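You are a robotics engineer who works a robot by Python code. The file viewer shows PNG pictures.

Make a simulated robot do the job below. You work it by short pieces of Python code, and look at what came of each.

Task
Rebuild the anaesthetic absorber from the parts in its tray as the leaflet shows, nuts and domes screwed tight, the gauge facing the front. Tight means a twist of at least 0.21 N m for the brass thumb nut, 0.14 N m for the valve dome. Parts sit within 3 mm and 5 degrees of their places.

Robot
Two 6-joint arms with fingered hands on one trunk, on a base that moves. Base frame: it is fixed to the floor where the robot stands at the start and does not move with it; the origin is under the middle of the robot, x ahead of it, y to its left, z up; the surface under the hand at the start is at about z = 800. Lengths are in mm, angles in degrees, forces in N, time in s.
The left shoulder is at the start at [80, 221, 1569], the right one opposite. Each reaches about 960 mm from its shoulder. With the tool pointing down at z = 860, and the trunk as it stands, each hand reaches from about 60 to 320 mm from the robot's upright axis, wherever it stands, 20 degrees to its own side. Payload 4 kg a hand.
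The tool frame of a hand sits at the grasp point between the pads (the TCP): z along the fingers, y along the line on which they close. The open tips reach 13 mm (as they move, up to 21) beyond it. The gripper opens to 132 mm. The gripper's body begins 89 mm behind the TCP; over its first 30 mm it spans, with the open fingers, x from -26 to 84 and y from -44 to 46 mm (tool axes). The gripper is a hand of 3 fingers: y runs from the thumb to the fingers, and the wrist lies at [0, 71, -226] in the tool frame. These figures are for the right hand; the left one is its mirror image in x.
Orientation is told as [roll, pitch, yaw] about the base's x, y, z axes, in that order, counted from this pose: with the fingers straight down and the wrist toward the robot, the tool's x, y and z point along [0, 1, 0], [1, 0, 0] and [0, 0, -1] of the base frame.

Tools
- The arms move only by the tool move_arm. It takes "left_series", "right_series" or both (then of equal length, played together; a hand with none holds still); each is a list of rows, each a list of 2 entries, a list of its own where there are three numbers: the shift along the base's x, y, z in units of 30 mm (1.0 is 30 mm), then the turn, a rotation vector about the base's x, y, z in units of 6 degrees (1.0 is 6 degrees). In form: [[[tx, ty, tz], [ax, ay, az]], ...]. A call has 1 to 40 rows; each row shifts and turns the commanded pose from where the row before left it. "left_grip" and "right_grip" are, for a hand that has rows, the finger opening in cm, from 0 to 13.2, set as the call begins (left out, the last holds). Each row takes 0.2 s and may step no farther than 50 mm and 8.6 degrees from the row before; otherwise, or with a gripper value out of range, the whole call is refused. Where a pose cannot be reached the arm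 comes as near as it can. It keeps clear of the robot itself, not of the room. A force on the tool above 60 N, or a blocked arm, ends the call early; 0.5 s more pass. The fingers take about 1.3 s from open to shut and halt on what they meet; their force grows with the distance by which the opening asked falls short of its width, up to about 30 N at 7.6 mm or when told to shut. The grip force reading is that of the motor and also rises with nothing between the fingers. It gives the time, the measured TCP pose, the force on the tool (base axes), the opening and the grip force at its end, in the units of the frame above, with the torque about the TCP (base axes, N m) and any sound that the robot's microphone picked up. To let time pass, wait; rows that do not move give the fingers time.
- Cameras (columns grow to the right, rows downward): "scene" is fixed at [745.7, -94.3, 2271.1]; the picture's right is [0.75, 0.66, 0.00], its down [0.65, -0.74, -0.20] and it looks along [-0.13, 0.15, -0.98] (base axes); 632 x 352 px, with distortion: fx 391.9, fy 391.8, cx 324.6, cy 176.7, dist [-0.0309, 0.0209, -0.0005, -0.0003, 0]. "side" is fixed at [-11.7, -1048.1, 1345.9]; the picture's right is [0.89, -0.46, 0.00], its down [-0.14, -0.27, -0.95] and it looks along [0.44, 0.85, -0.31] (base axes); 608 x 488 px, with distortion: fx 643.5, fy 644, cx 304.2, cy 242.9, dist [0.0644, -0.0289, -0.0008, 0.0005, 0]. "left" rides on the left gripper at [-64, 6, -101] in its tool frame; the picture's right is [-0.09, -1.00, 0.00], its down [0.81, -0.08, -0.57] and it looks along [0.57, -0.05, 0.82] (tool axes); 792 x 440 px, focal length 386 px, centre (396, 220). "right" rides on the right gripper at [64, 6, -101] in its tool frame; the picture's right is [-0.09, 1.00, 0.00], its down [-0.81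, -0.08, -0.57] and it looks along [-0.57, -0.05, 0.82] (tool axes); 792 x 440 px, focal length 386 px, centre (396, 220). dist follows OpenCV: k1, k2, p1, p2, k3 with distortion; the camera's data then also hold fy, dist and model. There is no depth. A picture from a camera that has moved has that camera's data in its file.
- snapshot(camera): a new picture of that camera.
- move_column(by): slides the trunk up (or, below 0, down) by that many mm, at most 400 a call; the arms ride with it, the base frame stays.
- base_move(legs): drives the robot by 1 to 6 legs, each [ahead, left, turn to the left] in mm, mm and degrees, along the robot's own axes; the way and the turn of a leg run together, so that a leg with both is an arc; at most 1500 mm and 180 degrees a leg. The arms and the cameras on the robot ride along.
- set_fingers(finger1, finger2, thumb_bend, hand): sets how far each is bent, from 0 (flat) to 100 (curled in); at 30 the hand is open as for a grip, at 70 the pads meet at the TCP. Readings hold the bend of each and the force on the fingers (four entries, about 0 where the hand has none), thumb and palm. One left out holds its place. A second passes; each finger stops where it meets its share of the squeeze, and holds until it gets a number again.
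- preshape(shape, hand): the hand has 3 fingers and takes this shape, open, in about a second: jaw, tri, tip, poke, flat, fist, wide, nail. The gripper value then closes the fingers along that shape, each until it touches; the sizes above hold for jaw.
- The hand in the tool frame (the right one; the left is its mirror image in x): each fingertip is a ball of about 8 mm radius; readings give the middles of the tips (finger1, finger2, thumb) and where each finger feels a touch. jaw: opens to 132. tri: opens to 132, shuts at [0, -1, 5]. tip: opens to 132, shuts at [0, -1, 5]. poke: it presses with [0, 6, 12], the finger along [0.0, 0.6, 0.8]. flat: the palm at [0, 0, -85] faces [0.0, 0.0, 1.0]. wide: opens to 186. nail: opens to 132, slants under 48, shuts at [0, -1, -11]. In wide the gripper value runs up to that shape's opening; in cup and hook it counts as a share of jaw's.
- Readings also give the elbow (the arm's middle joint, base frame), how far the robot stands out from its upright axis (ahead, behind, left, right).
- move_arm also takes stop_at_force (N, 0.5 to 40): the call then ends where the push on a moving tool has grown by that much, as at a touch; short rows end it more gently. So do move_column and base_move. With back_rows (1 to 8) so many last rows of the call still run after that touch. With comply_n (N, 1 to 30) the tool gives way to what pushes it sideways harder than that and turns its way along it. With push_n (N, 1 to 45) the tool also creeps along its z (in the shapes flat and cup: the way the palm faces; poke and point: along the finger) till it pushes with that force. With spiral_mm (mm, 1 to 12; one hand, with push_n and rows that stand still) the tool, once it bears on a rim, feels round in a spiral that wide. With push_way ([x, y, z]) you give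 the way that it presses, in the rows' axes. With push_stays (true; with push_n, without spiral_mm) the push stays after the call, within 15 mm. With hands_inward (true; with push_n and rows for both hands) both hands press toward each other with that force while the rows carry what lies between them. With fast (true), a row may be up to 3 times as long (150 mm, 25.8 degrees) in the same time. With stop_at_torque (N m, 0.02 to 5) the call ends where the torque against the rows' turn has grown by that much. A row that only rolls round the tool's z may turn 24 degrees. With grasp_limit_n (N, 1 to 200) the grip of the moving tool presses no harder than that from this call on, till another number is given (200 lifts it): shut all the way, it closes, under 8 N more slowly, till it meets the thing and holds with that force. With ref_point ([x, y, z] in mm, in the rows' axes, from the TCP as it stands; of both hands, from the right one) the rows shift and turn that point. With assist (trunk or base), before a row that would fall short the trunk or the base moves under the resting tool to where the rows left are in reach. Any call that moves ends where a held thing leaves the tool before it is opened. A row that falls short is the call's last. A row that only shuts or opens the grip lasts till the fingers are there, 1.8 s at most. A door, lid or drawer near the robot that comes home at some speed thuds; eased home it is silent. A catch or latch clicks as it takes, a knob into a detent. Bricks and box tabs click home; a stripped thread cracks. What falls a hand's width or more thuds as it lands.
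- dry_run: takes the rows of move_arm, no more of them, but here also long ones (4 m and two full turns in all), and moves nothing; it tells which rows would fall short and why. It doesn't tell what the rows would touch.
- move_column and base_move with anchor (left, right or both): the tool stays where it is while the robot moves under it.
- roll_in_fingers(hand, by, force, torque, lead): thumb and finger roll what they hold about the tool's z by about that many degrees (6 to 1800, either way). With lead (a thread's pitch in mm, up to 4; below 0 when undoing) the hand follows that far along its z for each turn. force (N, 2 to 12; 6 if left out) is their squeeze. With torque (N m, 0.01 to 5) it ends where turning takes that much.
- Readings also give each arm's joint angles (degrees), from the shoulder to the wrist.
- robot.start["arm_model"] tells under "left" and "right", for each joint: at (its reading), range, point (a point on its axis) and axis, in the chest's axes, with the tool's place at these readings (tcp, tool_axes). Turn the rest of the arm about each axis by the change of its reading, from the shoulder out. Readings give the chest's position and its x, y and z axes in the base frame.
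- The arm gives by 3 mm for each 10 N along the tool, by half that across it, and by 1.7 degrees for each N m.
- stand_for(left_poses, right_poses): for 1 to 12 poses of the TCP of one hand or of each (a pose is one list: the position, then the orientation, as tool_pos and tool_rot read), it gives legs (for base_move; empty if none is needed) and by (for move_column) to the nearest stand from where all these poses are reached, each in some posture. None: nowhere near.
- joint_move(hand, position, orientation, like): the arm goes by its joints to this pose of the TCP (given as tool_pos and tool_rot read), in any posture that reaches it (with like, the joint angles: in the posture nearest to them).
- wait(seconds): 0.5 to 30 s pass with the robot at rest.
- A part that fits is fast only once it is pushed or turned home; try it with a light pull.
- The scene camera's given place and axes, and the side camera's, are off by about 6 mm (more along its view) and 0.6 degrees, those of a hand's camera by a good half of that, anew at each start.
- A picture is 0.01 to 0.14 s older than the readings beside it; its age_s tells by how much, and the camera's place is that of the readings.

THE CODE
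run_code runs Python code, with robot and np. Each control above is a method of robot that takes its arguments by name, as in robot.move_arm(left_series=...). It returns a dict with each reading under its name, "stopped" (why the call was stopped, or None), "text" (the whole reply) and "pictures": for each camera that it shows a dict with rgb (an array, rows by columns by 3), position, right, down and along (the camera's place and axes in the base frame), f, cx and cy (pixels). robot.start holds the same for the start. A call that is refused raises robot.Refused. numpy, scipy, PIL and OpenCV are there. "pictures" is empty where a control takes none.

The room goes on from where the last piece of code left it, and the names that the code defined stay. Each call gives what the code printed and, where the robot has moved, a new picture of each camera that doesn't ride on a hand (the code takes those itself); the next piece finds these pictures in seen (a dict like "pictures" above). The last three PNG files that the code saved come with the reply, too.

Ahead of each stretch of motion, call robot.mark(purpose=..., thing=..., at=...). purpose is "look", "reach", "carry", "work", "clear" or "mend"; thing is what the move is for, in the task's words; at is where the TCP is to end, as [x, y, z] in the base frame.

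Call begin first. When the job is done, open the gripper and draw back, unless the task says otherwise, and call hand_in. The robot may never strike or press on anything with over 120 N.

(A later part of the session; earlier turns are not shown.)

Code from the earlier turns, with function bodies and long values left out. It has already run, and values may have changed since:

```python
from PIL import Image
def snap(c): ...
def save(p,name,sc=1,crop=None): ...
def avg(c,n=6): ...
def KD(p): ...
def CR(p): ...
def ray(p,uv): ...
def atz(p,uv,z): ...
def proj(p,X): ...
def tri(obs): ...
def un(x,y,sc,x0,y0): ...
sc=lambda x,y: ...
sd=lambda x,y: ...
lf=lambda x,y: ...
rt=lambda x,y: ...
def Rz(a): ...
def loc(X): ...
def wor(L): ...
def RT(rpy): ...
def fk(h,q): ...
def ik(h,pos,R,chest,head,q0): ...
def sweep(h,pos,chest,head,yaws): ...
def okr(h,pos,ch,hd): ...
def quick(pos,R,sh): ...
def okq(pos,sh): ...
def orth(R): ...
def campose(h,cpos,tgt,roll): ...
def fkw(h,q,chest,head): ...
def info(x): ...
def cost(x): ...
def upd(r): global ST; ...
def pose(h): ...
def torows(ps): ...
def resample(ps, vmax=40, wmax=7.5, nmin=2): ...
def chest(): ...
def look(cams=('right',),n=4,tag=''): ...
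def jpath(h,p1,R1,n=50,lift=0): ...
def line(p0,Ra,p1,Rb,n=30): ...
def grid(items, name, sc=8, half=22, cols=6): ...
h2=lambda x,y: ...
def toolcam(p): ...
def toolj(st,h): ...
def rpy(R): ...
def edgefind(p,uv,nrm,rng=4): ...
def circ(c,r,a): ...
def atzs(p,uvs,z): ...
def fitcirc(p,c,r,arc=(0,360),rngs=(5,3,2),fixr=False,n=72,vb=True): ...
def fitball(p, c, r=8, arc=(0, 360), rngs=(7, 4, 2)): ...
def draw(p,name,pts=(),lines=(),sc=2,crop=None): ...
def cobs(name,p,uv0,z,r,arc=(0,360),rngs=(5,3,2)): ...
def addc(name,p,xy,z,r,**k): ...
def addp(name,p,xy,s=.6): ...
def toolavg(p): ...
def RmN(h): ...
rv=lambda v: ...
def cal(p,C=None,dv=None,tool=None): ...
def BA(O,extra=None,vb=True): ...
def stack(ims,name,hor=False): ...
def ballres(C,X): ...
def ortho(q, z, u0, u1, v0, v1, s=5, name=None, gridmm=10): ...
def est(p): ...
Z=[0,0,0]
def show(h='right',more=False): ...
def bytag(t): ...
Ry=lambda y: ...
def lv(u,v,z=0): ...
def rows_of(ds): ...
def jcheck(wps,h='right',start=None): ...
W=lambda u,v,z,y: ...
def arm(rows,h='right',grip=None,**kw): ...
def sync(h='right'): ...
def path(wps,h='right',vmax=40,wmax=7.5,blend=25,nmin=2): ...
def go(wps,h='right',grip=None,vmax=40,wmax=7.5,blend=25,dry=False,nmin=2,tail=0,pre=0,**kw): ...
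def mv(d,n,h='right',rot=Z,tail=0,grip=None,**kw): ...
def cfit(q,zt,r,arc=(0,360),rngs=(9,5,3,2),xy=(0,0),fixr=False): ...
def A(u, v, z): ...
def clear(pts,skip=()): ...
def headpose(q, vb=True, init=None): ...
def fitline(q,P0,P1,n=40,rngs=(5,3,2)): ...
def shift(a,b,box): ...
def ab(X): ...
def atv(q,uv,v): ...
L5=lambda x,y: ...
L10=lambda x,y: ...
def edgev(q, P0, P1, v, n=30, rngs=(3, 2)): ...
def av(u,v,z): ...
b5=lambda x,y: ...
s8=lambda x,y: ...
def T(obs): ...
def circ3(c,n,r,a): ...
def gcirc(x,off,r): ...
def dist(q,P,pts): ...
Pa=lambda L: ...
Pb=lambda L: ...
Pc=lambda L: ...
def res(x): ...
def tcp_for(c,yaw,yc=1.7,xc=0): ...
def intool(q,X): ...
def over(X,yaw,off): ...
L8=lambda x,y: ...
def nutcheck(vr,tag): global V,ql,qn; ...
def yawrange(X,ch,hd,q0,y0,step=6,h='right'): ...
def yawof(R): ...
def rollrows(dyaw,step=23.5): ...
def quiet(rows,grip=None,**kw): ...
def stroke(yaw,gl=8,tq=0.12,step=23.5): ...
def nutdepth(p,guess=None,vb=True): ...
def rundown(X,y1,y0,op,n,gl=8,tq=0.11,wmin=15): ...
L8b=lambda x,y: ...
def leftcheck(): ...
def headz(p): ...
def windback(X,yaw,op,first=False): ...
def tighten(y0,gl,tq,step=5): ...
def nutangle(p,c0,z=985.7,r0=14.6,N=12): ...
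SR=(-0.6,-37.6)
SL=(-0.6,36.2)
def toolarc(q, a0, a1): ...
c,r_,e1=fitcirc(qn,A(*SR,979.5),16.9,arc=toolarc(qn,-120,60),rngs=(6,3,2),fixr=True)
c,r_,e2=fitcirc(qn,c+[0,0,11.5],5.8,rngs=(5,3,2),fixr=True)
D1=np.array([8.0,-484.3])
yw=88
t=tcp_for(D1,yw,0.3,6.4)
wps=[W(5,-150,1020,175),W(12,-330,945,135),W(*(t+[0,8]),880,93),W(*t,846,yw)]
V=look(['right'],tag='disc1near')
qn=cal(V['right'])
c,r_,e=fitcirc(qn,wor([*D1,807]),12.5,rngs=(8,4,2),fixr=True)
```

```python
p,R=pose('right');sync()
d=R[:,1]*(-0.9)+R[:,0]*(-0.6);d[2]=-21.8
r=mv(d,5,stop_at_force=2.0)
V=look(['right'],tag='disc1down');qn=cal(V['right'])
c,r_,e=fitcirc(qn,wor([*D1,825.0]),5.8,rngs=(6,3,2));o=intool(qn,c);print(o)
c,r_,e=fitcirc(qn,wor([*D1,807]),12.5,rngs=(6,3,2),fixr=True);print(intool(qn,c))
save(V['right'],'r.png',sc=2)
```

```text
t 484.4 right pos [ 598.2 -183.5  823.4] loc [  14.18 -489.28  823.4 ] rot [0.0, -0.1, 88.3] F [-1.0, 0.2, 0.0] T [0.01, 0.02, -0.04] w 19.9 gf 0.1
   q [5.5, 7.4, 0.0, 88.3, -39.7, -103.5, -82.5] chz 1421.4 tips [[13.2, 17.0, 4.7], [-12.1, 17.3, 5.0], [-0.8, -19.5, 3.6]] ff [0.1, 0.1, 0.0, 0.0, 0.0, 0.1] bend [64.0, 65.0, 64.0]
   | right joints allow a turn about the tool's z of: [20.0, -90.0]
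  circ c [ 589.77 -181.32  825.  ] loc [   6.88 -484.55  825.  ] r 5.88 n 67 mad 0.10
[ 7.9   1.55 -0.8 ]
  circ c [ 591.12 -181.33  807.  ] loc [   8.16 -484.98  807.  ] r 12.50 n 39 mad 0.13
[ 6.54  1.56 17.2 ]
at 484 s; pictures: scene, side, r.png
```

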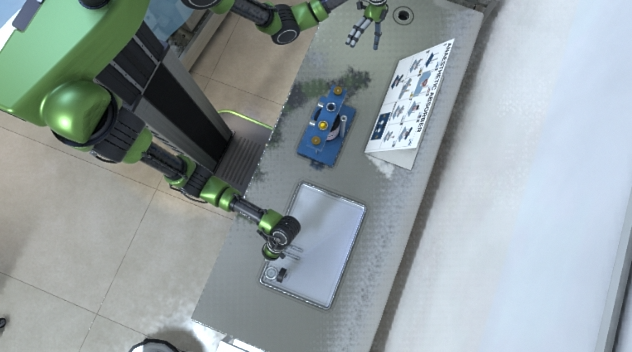

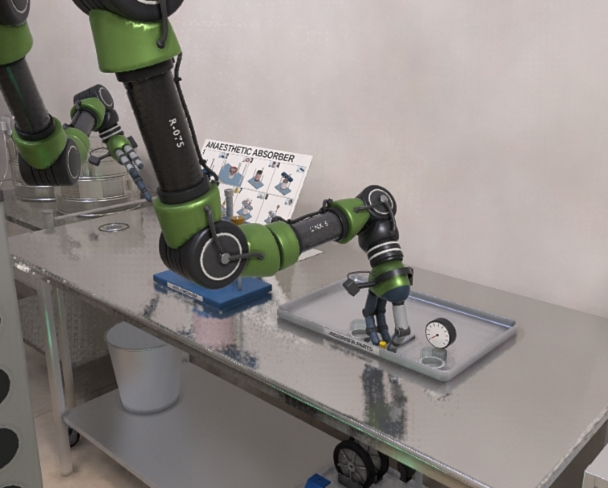

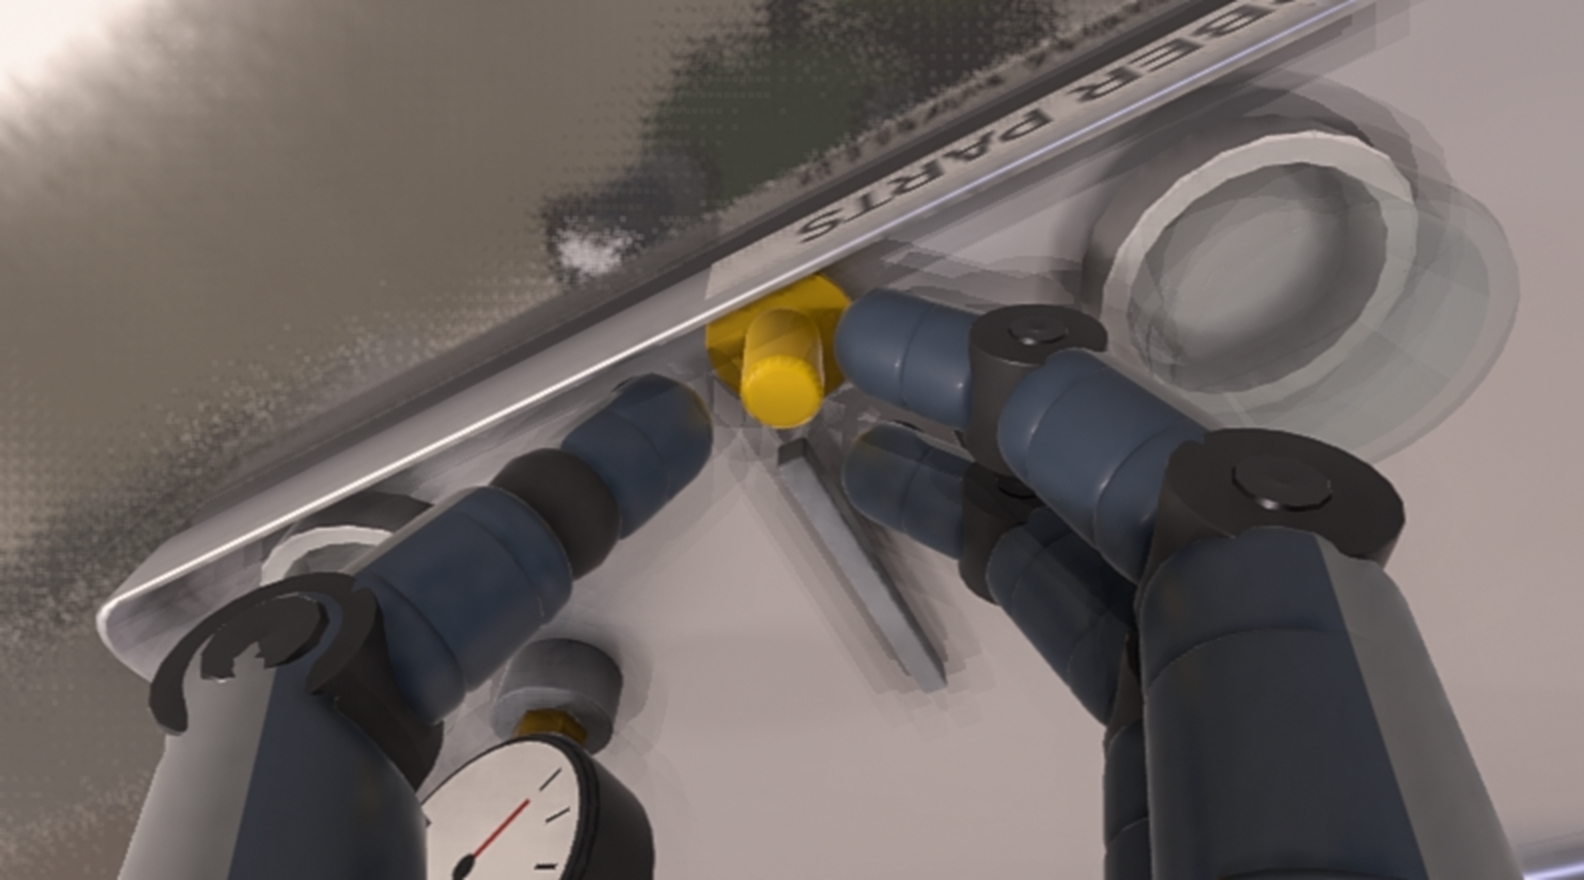

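```python
r=arm([[Z,Z]]*3,grip=0,grasp_limit_n=4)
V=look(['right'],tag='disc1grip');qg=V['right'];qn=cal(qg)
c,r_,e=fitcirc(qn,wor([*D1,823.3]),5.8,rngs=(6,3,2),fixr=True);print(intool(qn,c))
save(V['right'],'r.png',sc=2);draw(V['right'],'a.png',pts=[e],sc=8,crop=(335,125,460,245))
```

```text
t 485.9 right pos [ 598.1 -183.1  823.8] loc [  14.21 -488.87  823.8 ] rot [-0.1, -0.2, 88.4] F [0.6, -0.3, -0.2] T [0.02, -0.01, 0.03] w 3.8 gf 3.3
   q [5.5, 7.4, 0.0, 88.4, -39.7, -103.6, -82.6] chz 1421.4 tips [[11.7, 11.6, 6.6], [-11.1, 5.8, 5.1], [0.3, -11.1, 3.9]] ff [4.0, 0.3, 0.1, 0.0, 3.8, 0.0] bend [68.0, 71.0, 68.0]
   | right_mean force: [-0.03, 0.05, 0.13]
   | right_touch: [[9.1, 3.9, 5.7], [-15.9, 3.8, 14.1], [3.3, -4.4, 4.1]]
   | right joints allow a turn about the tool's z of: [20.0, -90.0]
  circ c [ 591.19 -182.65  823.3 ] loc [   7.8  -486.25  823.3 ] r 5.80 n 53 mad 0.12
[ 6.35 -0.07  1.3 ]
at 486 s; pictures: scene, side, r.png, a.png
```

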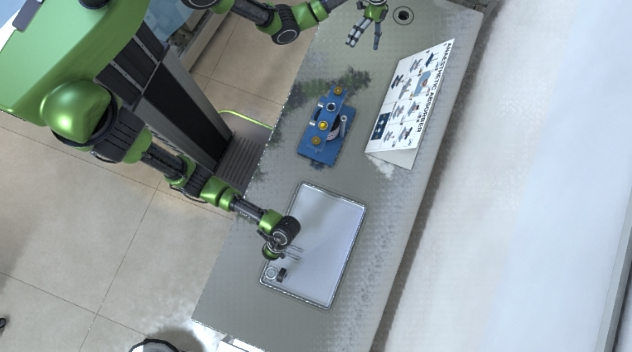

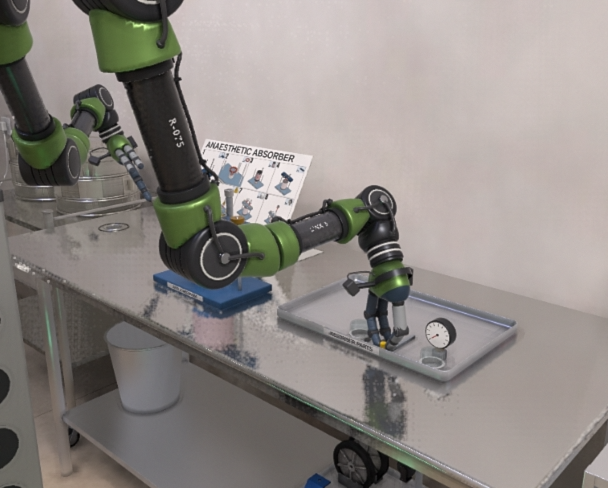

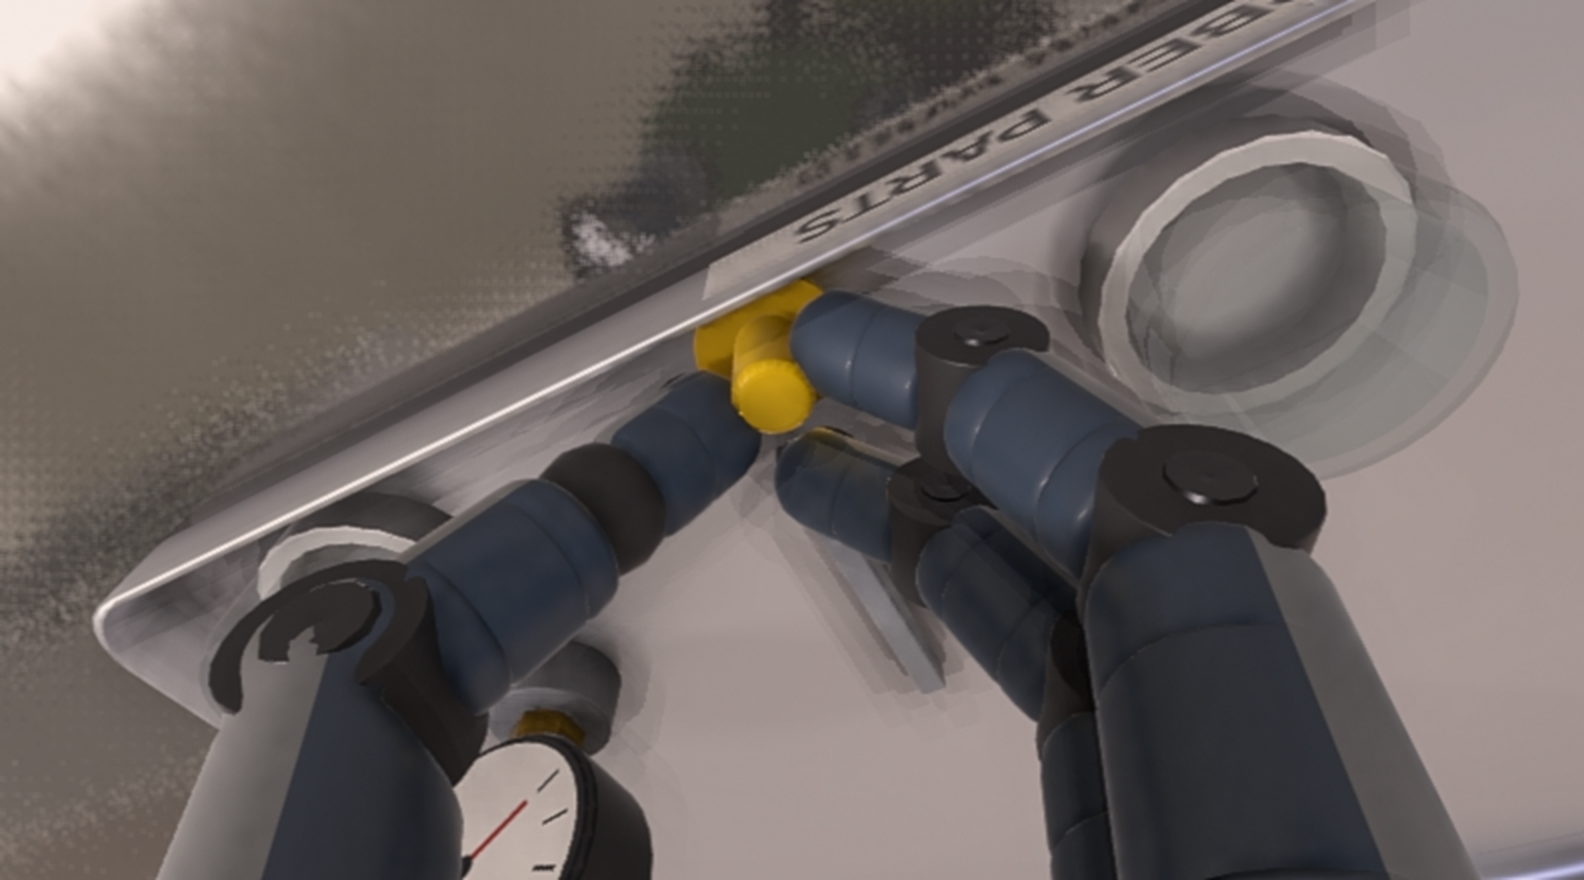

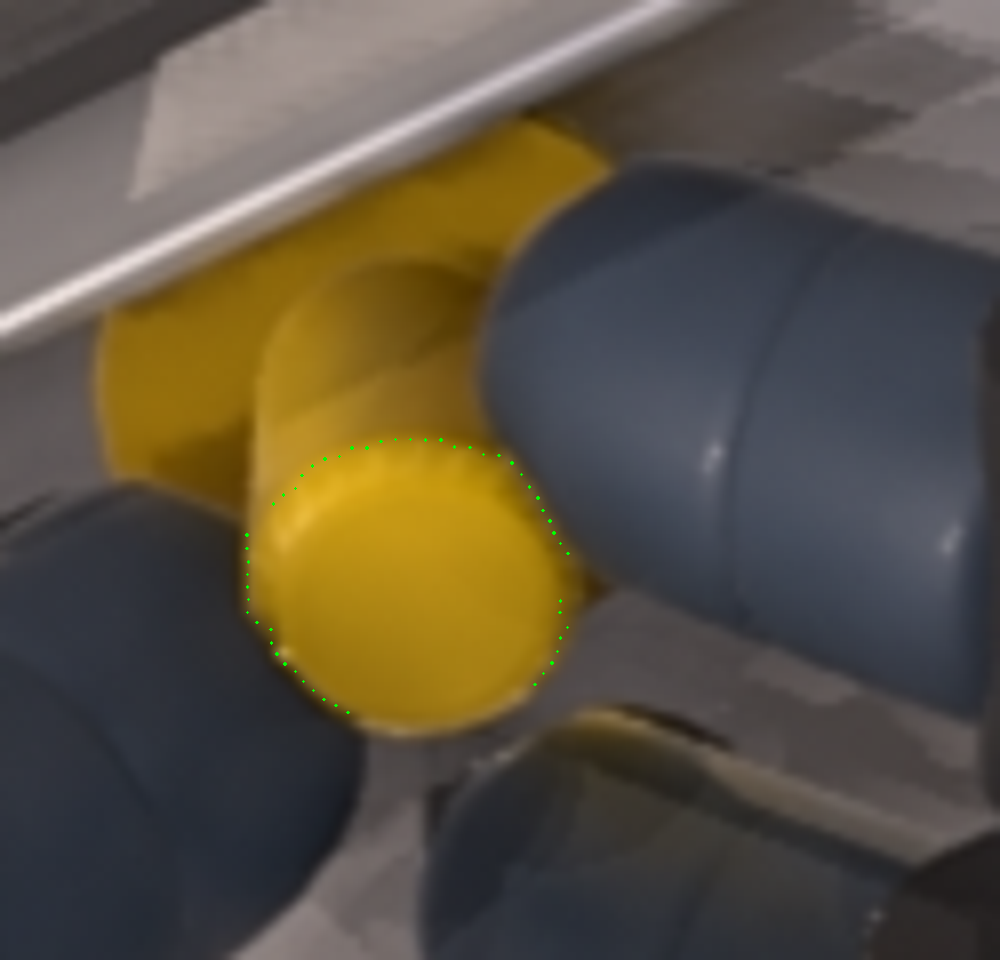

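```python
robot.mark(purpose='carry',thing='yellow valve disc',at=A(*SL,994).round().tolist())
sync()
r=arm(rows_of([lv(0.8,0,4),lv(1.5,0,8),lv(1.5,0,12),lv(0.5,0,12)]))
V=look(['right'],tag='disc1held');qn=cal(V['right']);t,R=qn['T']
c,r_,e=fitcirc(qn,t+R@[6.35,0,1.3],5.8,rngs=(4,3,2),fixr=True);print(intool(qn,c))
c,r_,e2=fitcirc(qn,t+R@[6.35,0,17.6],12.5,arc=toolarc(qn,-90,20),rngs=(5,3,2),fixr=True);print(intool(qn,c))
draw(V['right'],'a.png',pts=[e,e2],sc=8,crop=(335,115,460,245))
```

```text
t 487.2 right pos [ 602.1 -181.2  859. ] loc [  18.61 -488.34  859.  ] rot [0.0, 0.0, 88.3] F [0.0, -0.1, -0.8] T [0.0, 0.0, 0.02] w 3.8 gf 4.0
   q [5.4, 8.3, 0.0, 93.1, -40.7, -107.8, -86.2] chz 1421.4 tips [[11.7, 11.6, 6.6], [-12.0, 5.8, 4.4], [0.3, -11.1, 3.9]] ff [3.7, 0.0, 0.0, 0.0, 3.8, 0.0] bend [68.0, 71.0, 68.0]
   | right_touch: [[9.0, 4.8, 5.3], -, [3.3, -5.1, 3.9]]
   | right joints allow a turn about the tool's z of: [10.0, -90.0]
  circ c [ 595.48 -180.71  858.2 ] loc [  12.49 -485.78  858.2 ] r 5.80 n 52 mad 0.16
[ 6.03 -0.04  1.3 ]
  circ c [ 595.38 -181.5   841.9 ] loc [  12.14 -486.49  841.9 ] r 12.50 n 21 mad 0.09
[ 6.12 -0.85 17.6 ]
at 487 s; pictures: scene, side, a.png
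```

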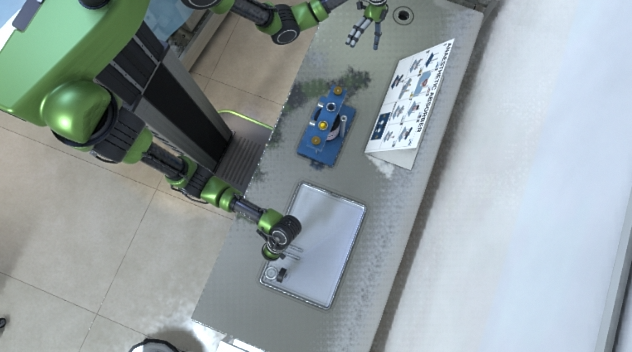

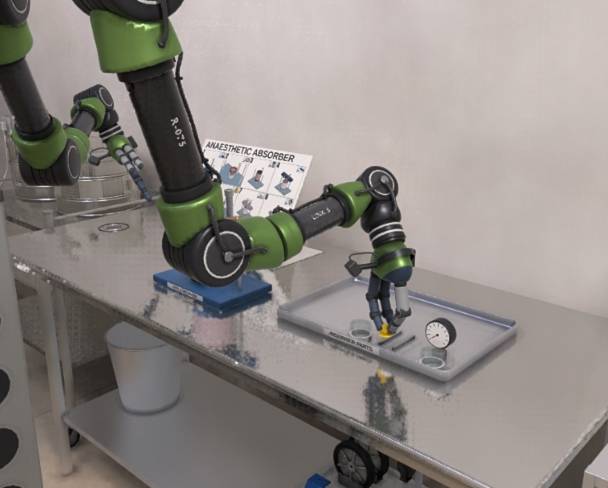

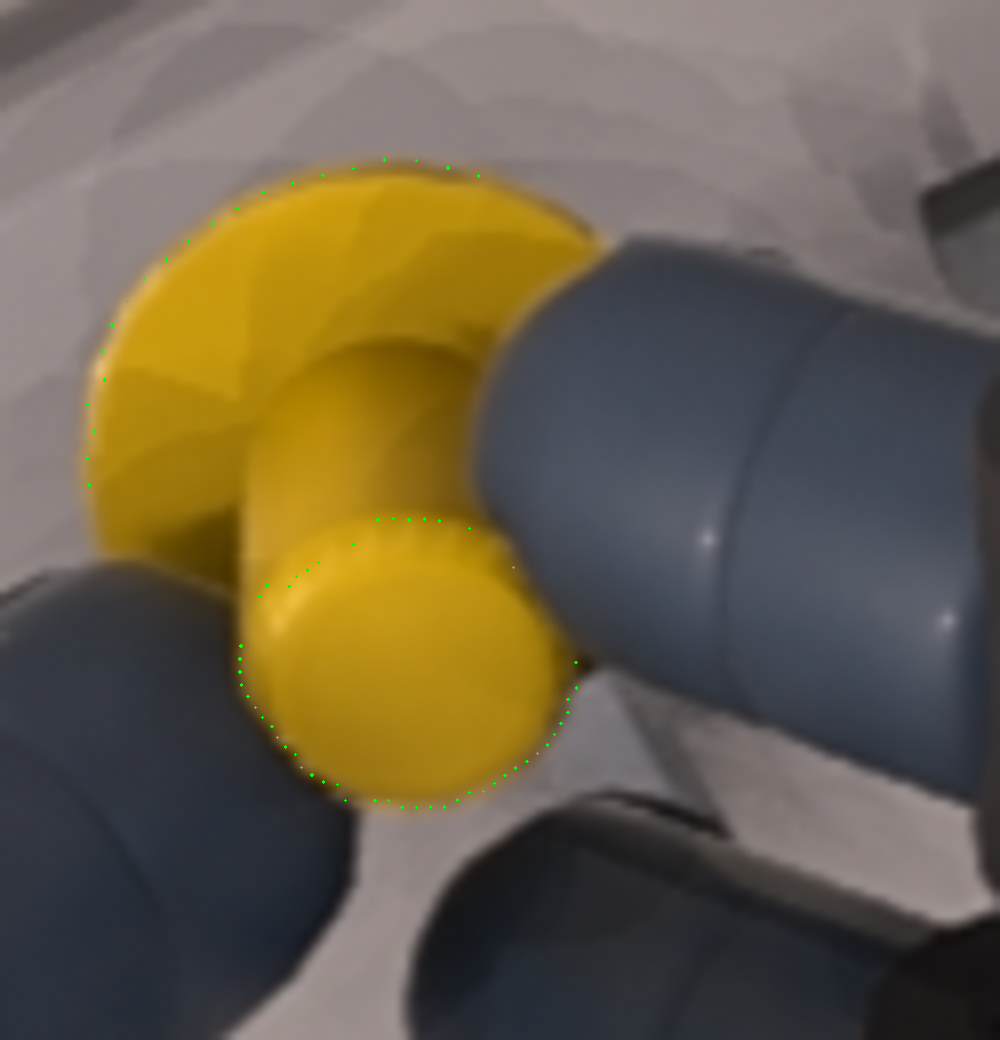

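```python
DB=np.array([6.1,-0.9,20.0]);SL=(-0.5,35.8)
tgt=over(A(*SL,979.5+5),186,DB)
wps=[W(16,-440,890,102),W(10,-320,955,138),W(0,-150,1024,175),(tgt[0]+[0,0,18]+av(0,-14,0),tgt[1]),tgt]
jcheck(wps)
r=go(wps,vmax=40,wmax=8,blend=16)
V=look(['right','left'],tag='disc1over');qn=cal(V['right']);ql=cal(V['left']);t,R=qn['T']
def disccheck(S,a=(-90,20)):
    t,R=qn['T']
    c,r_,e=fitcirc(qn,t+R@[6.0,0,1.3],5.8,rngs=(4,3,2),fixr=True,vb=False);print('stem',intool(qn,c).round(2))
    c,r_,e2=fitcirc(qn,t+R@[6.1,-.8,17.6],12.5,arc=toolarc(qn,*a),rngs=(3,2),fixr=True,vb=False);print('flange',intool(qn,c).round(2),ab(c).round(2))
    c,r_,e1=fitcirc(qn,A(*S,979.2),16.9,arc=toolarc(qn,-90,40),rngs=(6,3,2),fixr=True,vb=False);print('seat',intool(qn,c).round(2),ab(c).round(2))
    draw(V['right'],'r.png',pts=[e,e1,e2],sc=8,crop=(325,85,460,235))
disccheck(SL);draw(V['left'],'l.png',sc=8,crop=(150,60,290,170))
```

```text
[  16. -440.  890.] [  0.   0. 102.] q [  -2.    6.    0.  100.  -42. -108.  -95.] err 0.0 maxj6 108 elbow [-314. -377. 1054.] wrist [  24. -370. 1116.]
[  10. -320.  955.] [  0.   0. 138.] q [ -18.    5.    0.  114.  -41. -105. -117.] err 0.0 maxj6 107 elbow [-328. -358. 1051.] wrist [ -25. -258. 1181.]
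[  -0. -150. 1024.] [  0.   0. 175.] q [ -38.   14.    0.  115.  -35. -104. -135.] err 0.0 maxj6 105 elbow [-294. -302. 1067.] wrist [ -65. -122. 1250.]
[   0.   30. 1022.] [   0.    0. -174.] q [ -53.   29.    0.   90.  -36.  -98. -127.] err 0.0 maxj6 103 elbow [-261. -206. 1114.] wrist [ -69.   46. 1248.]
[  -0.   44. 1004.] [   0.    0. -174.] q [ -54.   30.    0.   85.  -36.  -95. -124.] err 0.0 maxj6 98 elbow [-262. -202. 1117.] wrist [ -69.   60. 1230.]
t 491.2 right pos [ 417.   319.3 1006.3] loc [   1.89   45.03 1006.3 ] rot [0.3, -0.1, -174.2] F [0.2, 0.0, 0.4] T [0.0, 0.02, -0.01] w 3.9 gf 4.0
   q [-54.1, 30.1, 0.0, 86.3, -36.5, -96.5, -124.3] chz 1421.9 tips [[12.5, 9.9, 5.8], [-12.0, 5.8, 4.4], [0.3, -11.1, 3.9]] ff [4.2, 0.0, 0.1, 0.1, 4.3, 0.0] bend [68.0, 71.0, 68.0]
   | right_touch: [[9.8, 4.1, 5.5], -, [3.0, -5.4, 4.8]]
   | right joints allow a turn about the tool's z of: [30.0, -50.0]
stem [ 5.68 -0.21  1.3 ]
flange [ 6.36 -1.04 17.6 ] [  0.54  36.54 989.26]
seat [ 7.02 -1.02 27.67] [  0.33  35.86 979.2 ]
at 491 s; pictures: scene, side, r.png, l.png
```

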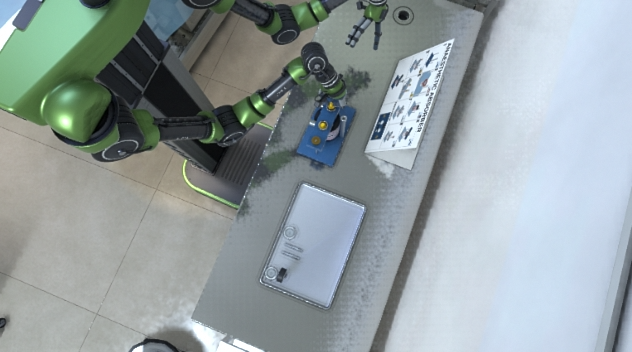

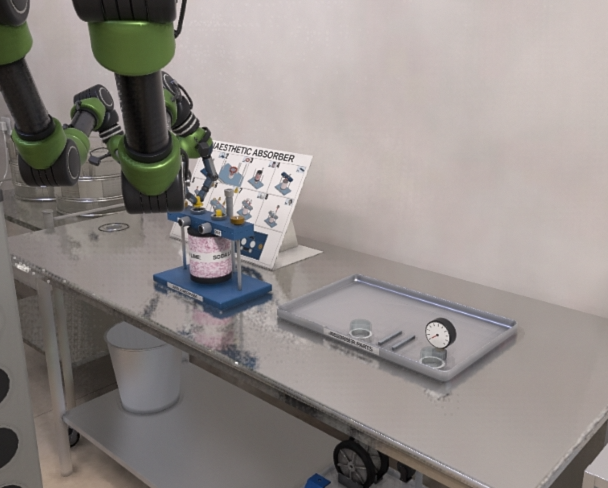

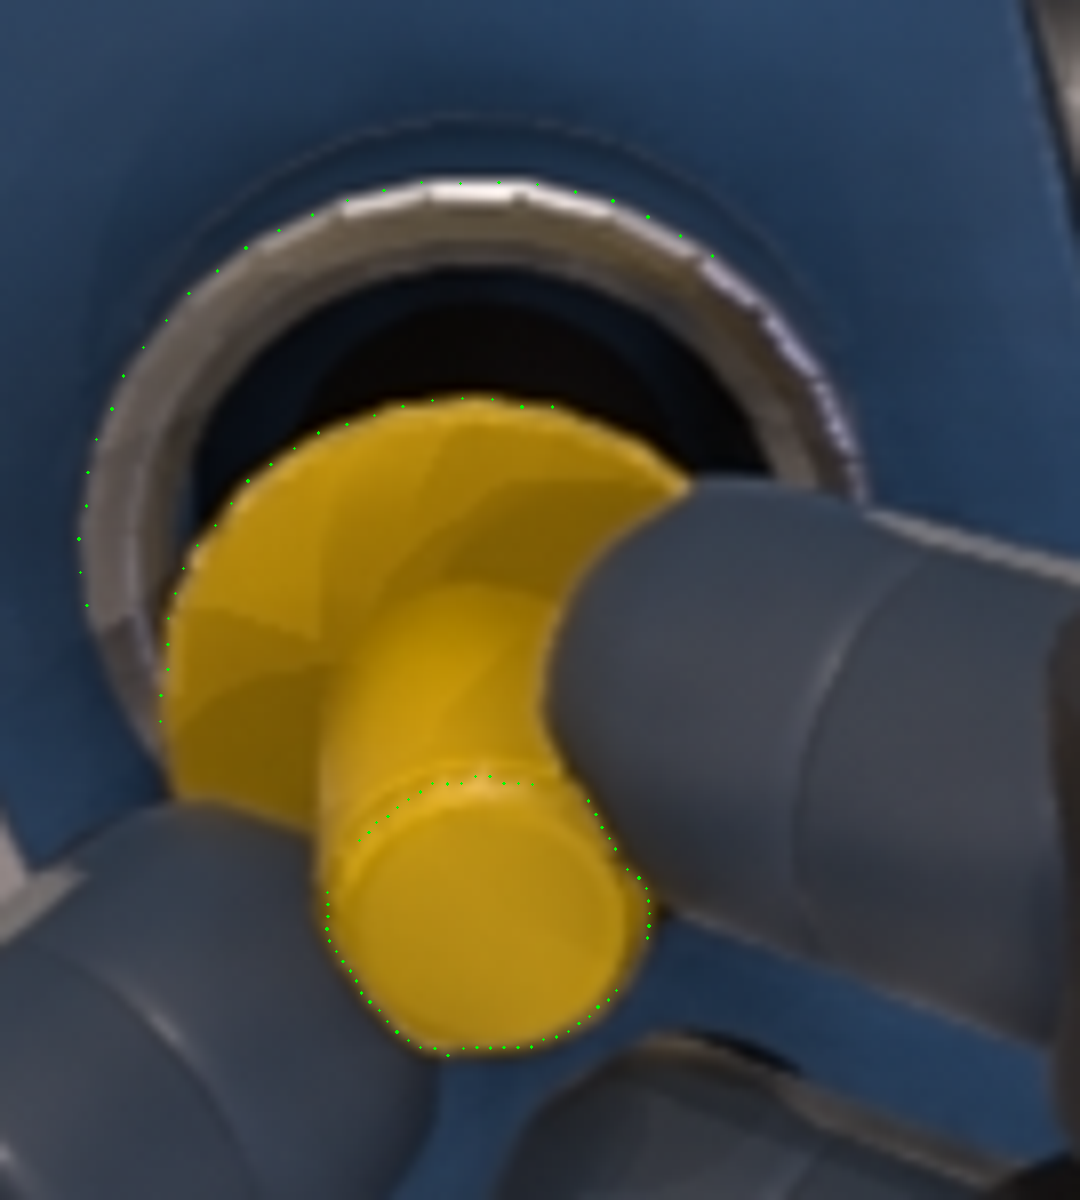

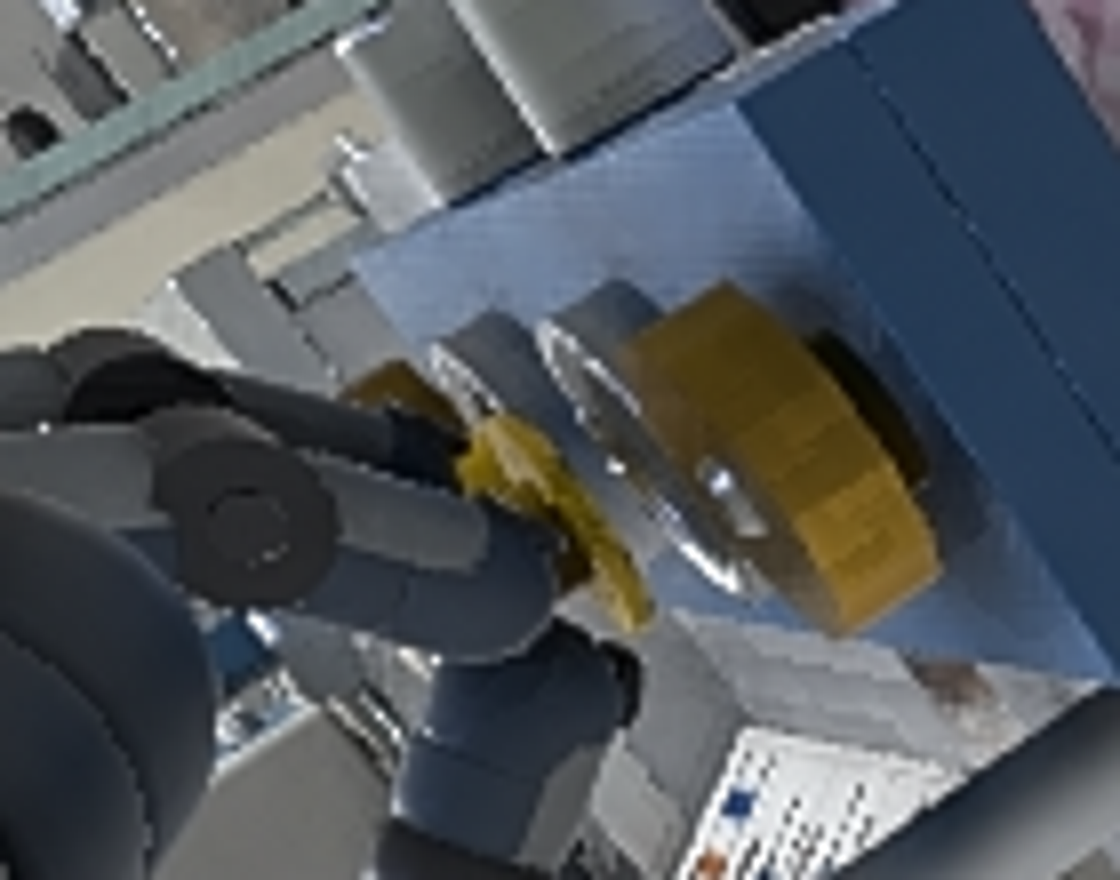

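```python
sync()
r=arm(rows_of([av(-0.2,-0.5,-3.2),[0,0,-2.5],[0,0,-2],[0,0,-2],[0,0,-1.5]]),stop_at_force=2.0)
V=look(['right','left'],tag='disc1in');qn=cal(V['right']);ql=cal(V['left'])
disccheck(SL);draw(V['left'],'l.png',sc=8,crop=(150,60,290,170))
```

```text
t 492.5 right pos [415.9 316.9 994.5] loc [  0.08  43.1  994.5 ] rot [0.2, -0.1, -174.2] F [0.1, 0.1, 0.1] T [0.0, 0.02, -0.03] w 3.9 gf 4.1
   q [-54.0, 29.3, 0.0, 85.5, -36.3, -95.1, -123.4] chz 1421.9 tips [[12.5, 9.9, 5.8], [-12.0, 5.8, 4.4], [0.3, -11.1, 3.9]] ff [4.3, 0.1, 0.1, 0.1, 4.3, 0.0] bend [68.0, 71.0, 68.0]
   | right_touch: [[10.0, 3.9, 4.9], -, [2.5, -4.2, 5.0]]
   | right joints allow a turn about the tool's z of: [40.0, -50.0]
stem [ 5.63 -0.21  1.3 ]
flange [ 5.84 -1.28 17.6 ] [  0.09  35.47 977.55]
seat [ 6.58 -0.9  15.95] [ -0.44  34.83 979.2 ]
at 493 s; pictures: scene, side, r.png, l.png
```

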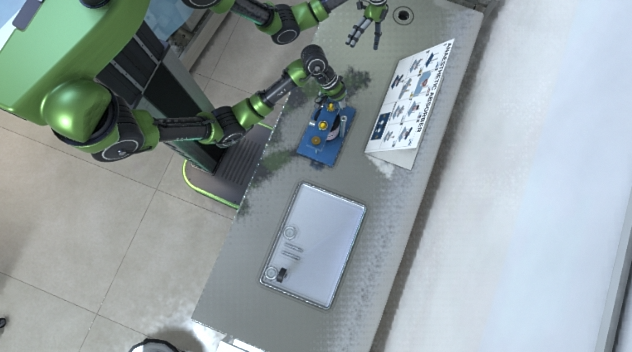

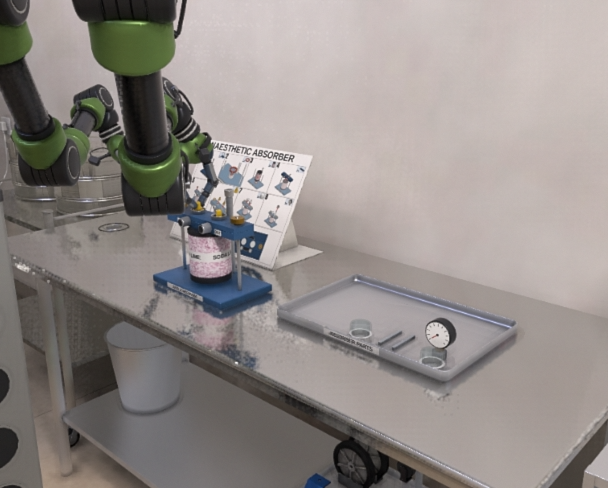

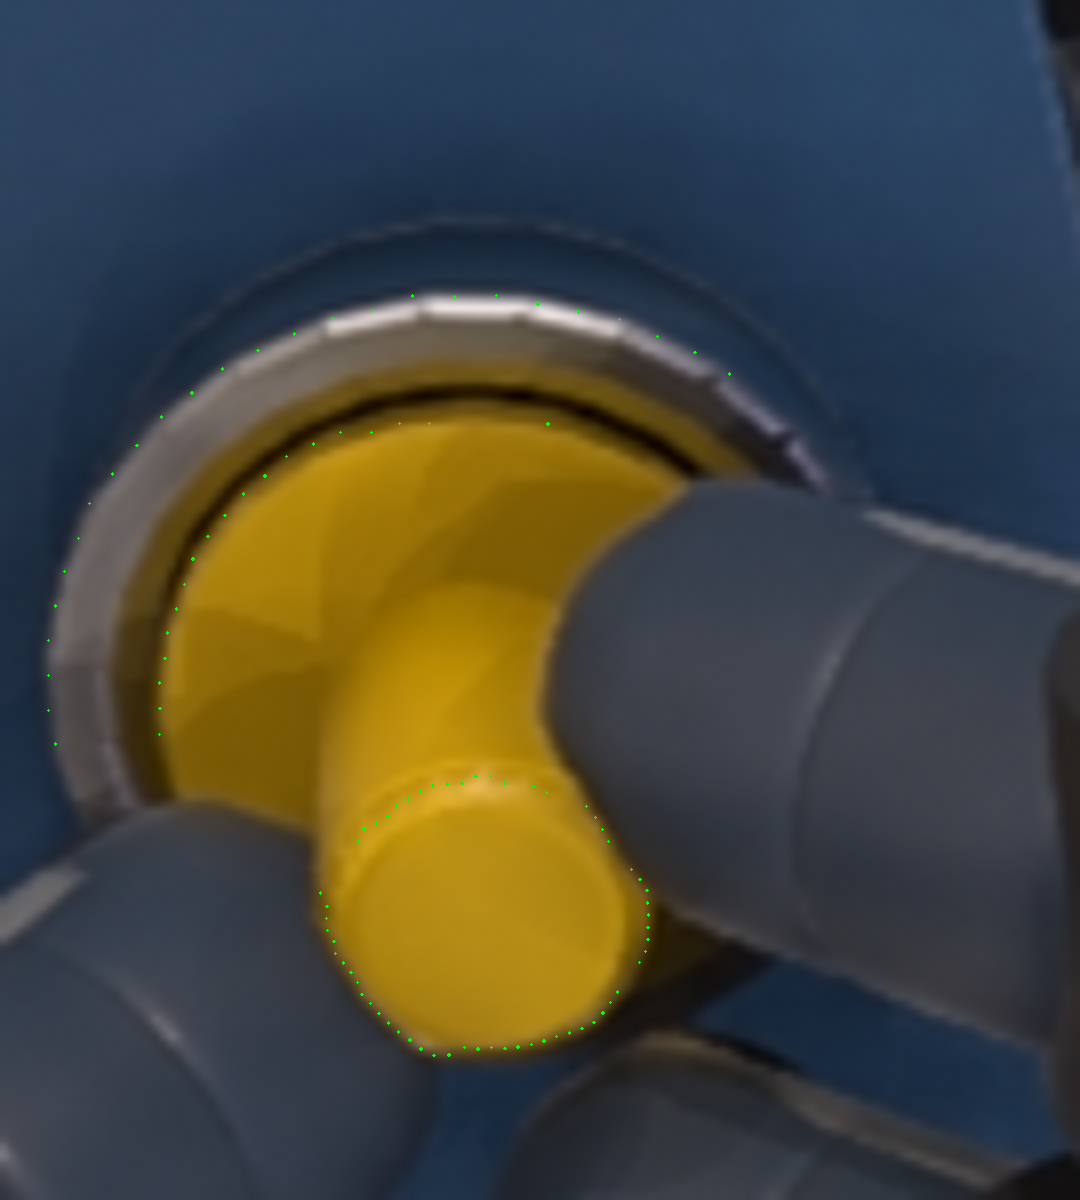

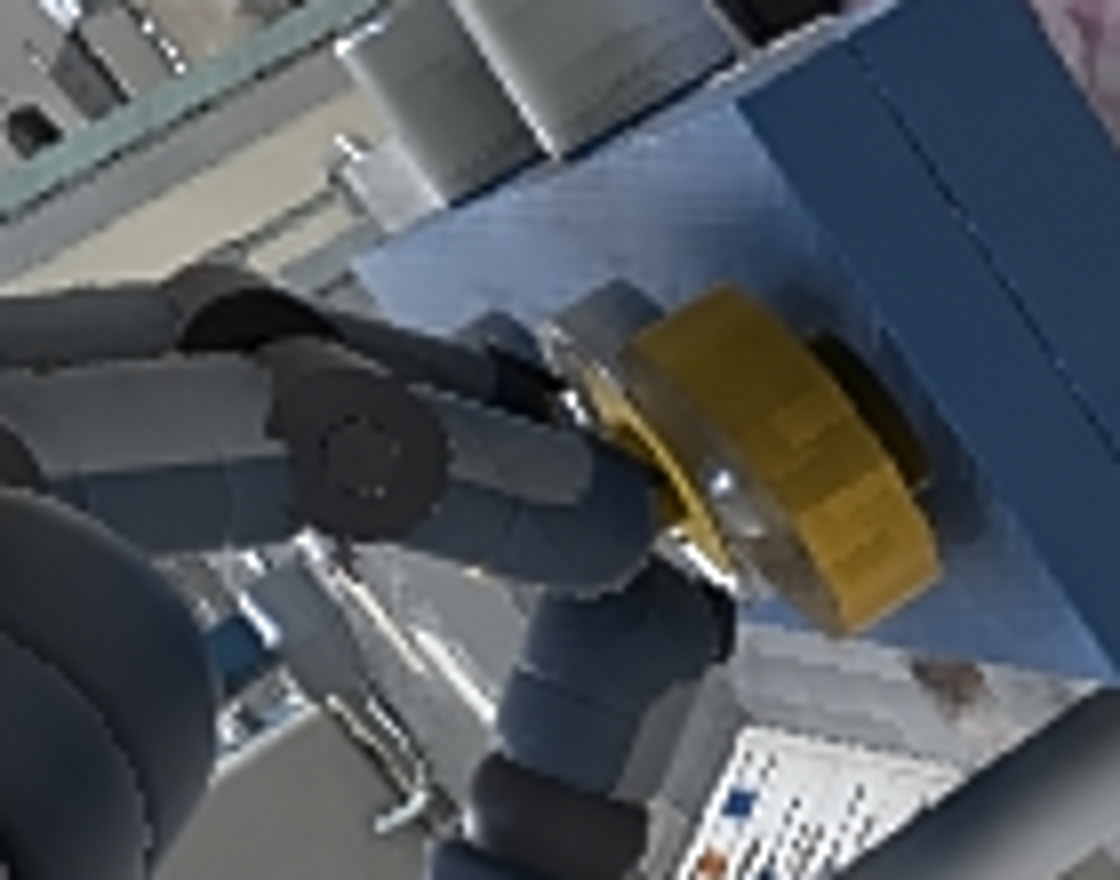

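```python
robot.mark(purpose='clear',thing='yellow valve disc',at=(pose('right')[0]+[0,0,28]).round().tolist())
r=arm([[Z,Z]]+rows_of([[0,0,5],[0,0,10],[0,0,13]]),grip=2.4,grasp_limit_n=10)
V=look(['right','left'],tag='disc1done');qn=cal(V['right']);ql=cal(V['left'])
c,r_,e1=fitcirc(qn,A(*SL,979.2),16.9,arc=toolarc(qn,-120,60),rngs=(6,3,2),fixr=True);print('seat',ab(c))
c,r_,e2=fitcirc(qn,c+[0,0,10],5.8,rngs=(5,3,2),fixr=True);print('stem',ab(c))
a=draw(V['left'],None,sc=6,crop=(150,60,290,170));b=draw(V['right'],None,pts=[e1,e2],sc=5,crop=(325,75,460,207))
im=Image.new('RGB',(a.width+b.width,660));im.paste(a,(0,0));im.paste(b,(a.width,0));im.save('l.png')
draw(bytag('disc1near')['right'],'a.png',sc=7,crop=(500,30,700,215));draw(bytag('overnut1')['right'],'b.png',sc=10,crop=(470,150,595,270))
```

```text
t 494.7 right pos [ 417.   317.5 1020.8] loc [   1.31   43.32 1020.8 ] rot [0.2, -0.1, -174.2] F [-0.8, 0.5, 0.1] T [-0.01, 0.04, 0.0] w 25.3 gf 0.1
   q [-54.0, 30.7, 0.0, 87.9, -36.5, -98.1, -125.6] chz 1421.9 tips [[12.3, 20.7, 4.8], [-12.3, 19.9, 4.8], [0.2, -20.9, 4.8]] ff [0.1, 0.0, 0.0, 0.0, 0.0, 0.0] bend [63.0, 63.0, 62.0]
   | right joints allow a turn about the tool's z of: [30.0, -50.0]
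  circ c [418.25 311.49 979.2 ] loc [  0.59  37.23 979.2 ] r 16.90 n 36 mad 0.09
seat [  0.57  34.92 979.2 ]
  circ c [418.11 312.07 989.2 ] loc [  0.64  37.82 989.2 ] r 5.80 n 65 mad 0.12
stem [  0.62  35.51 989.2 ]
at 495 s; pictures: scene, side, l.png, a.png, b.png
```

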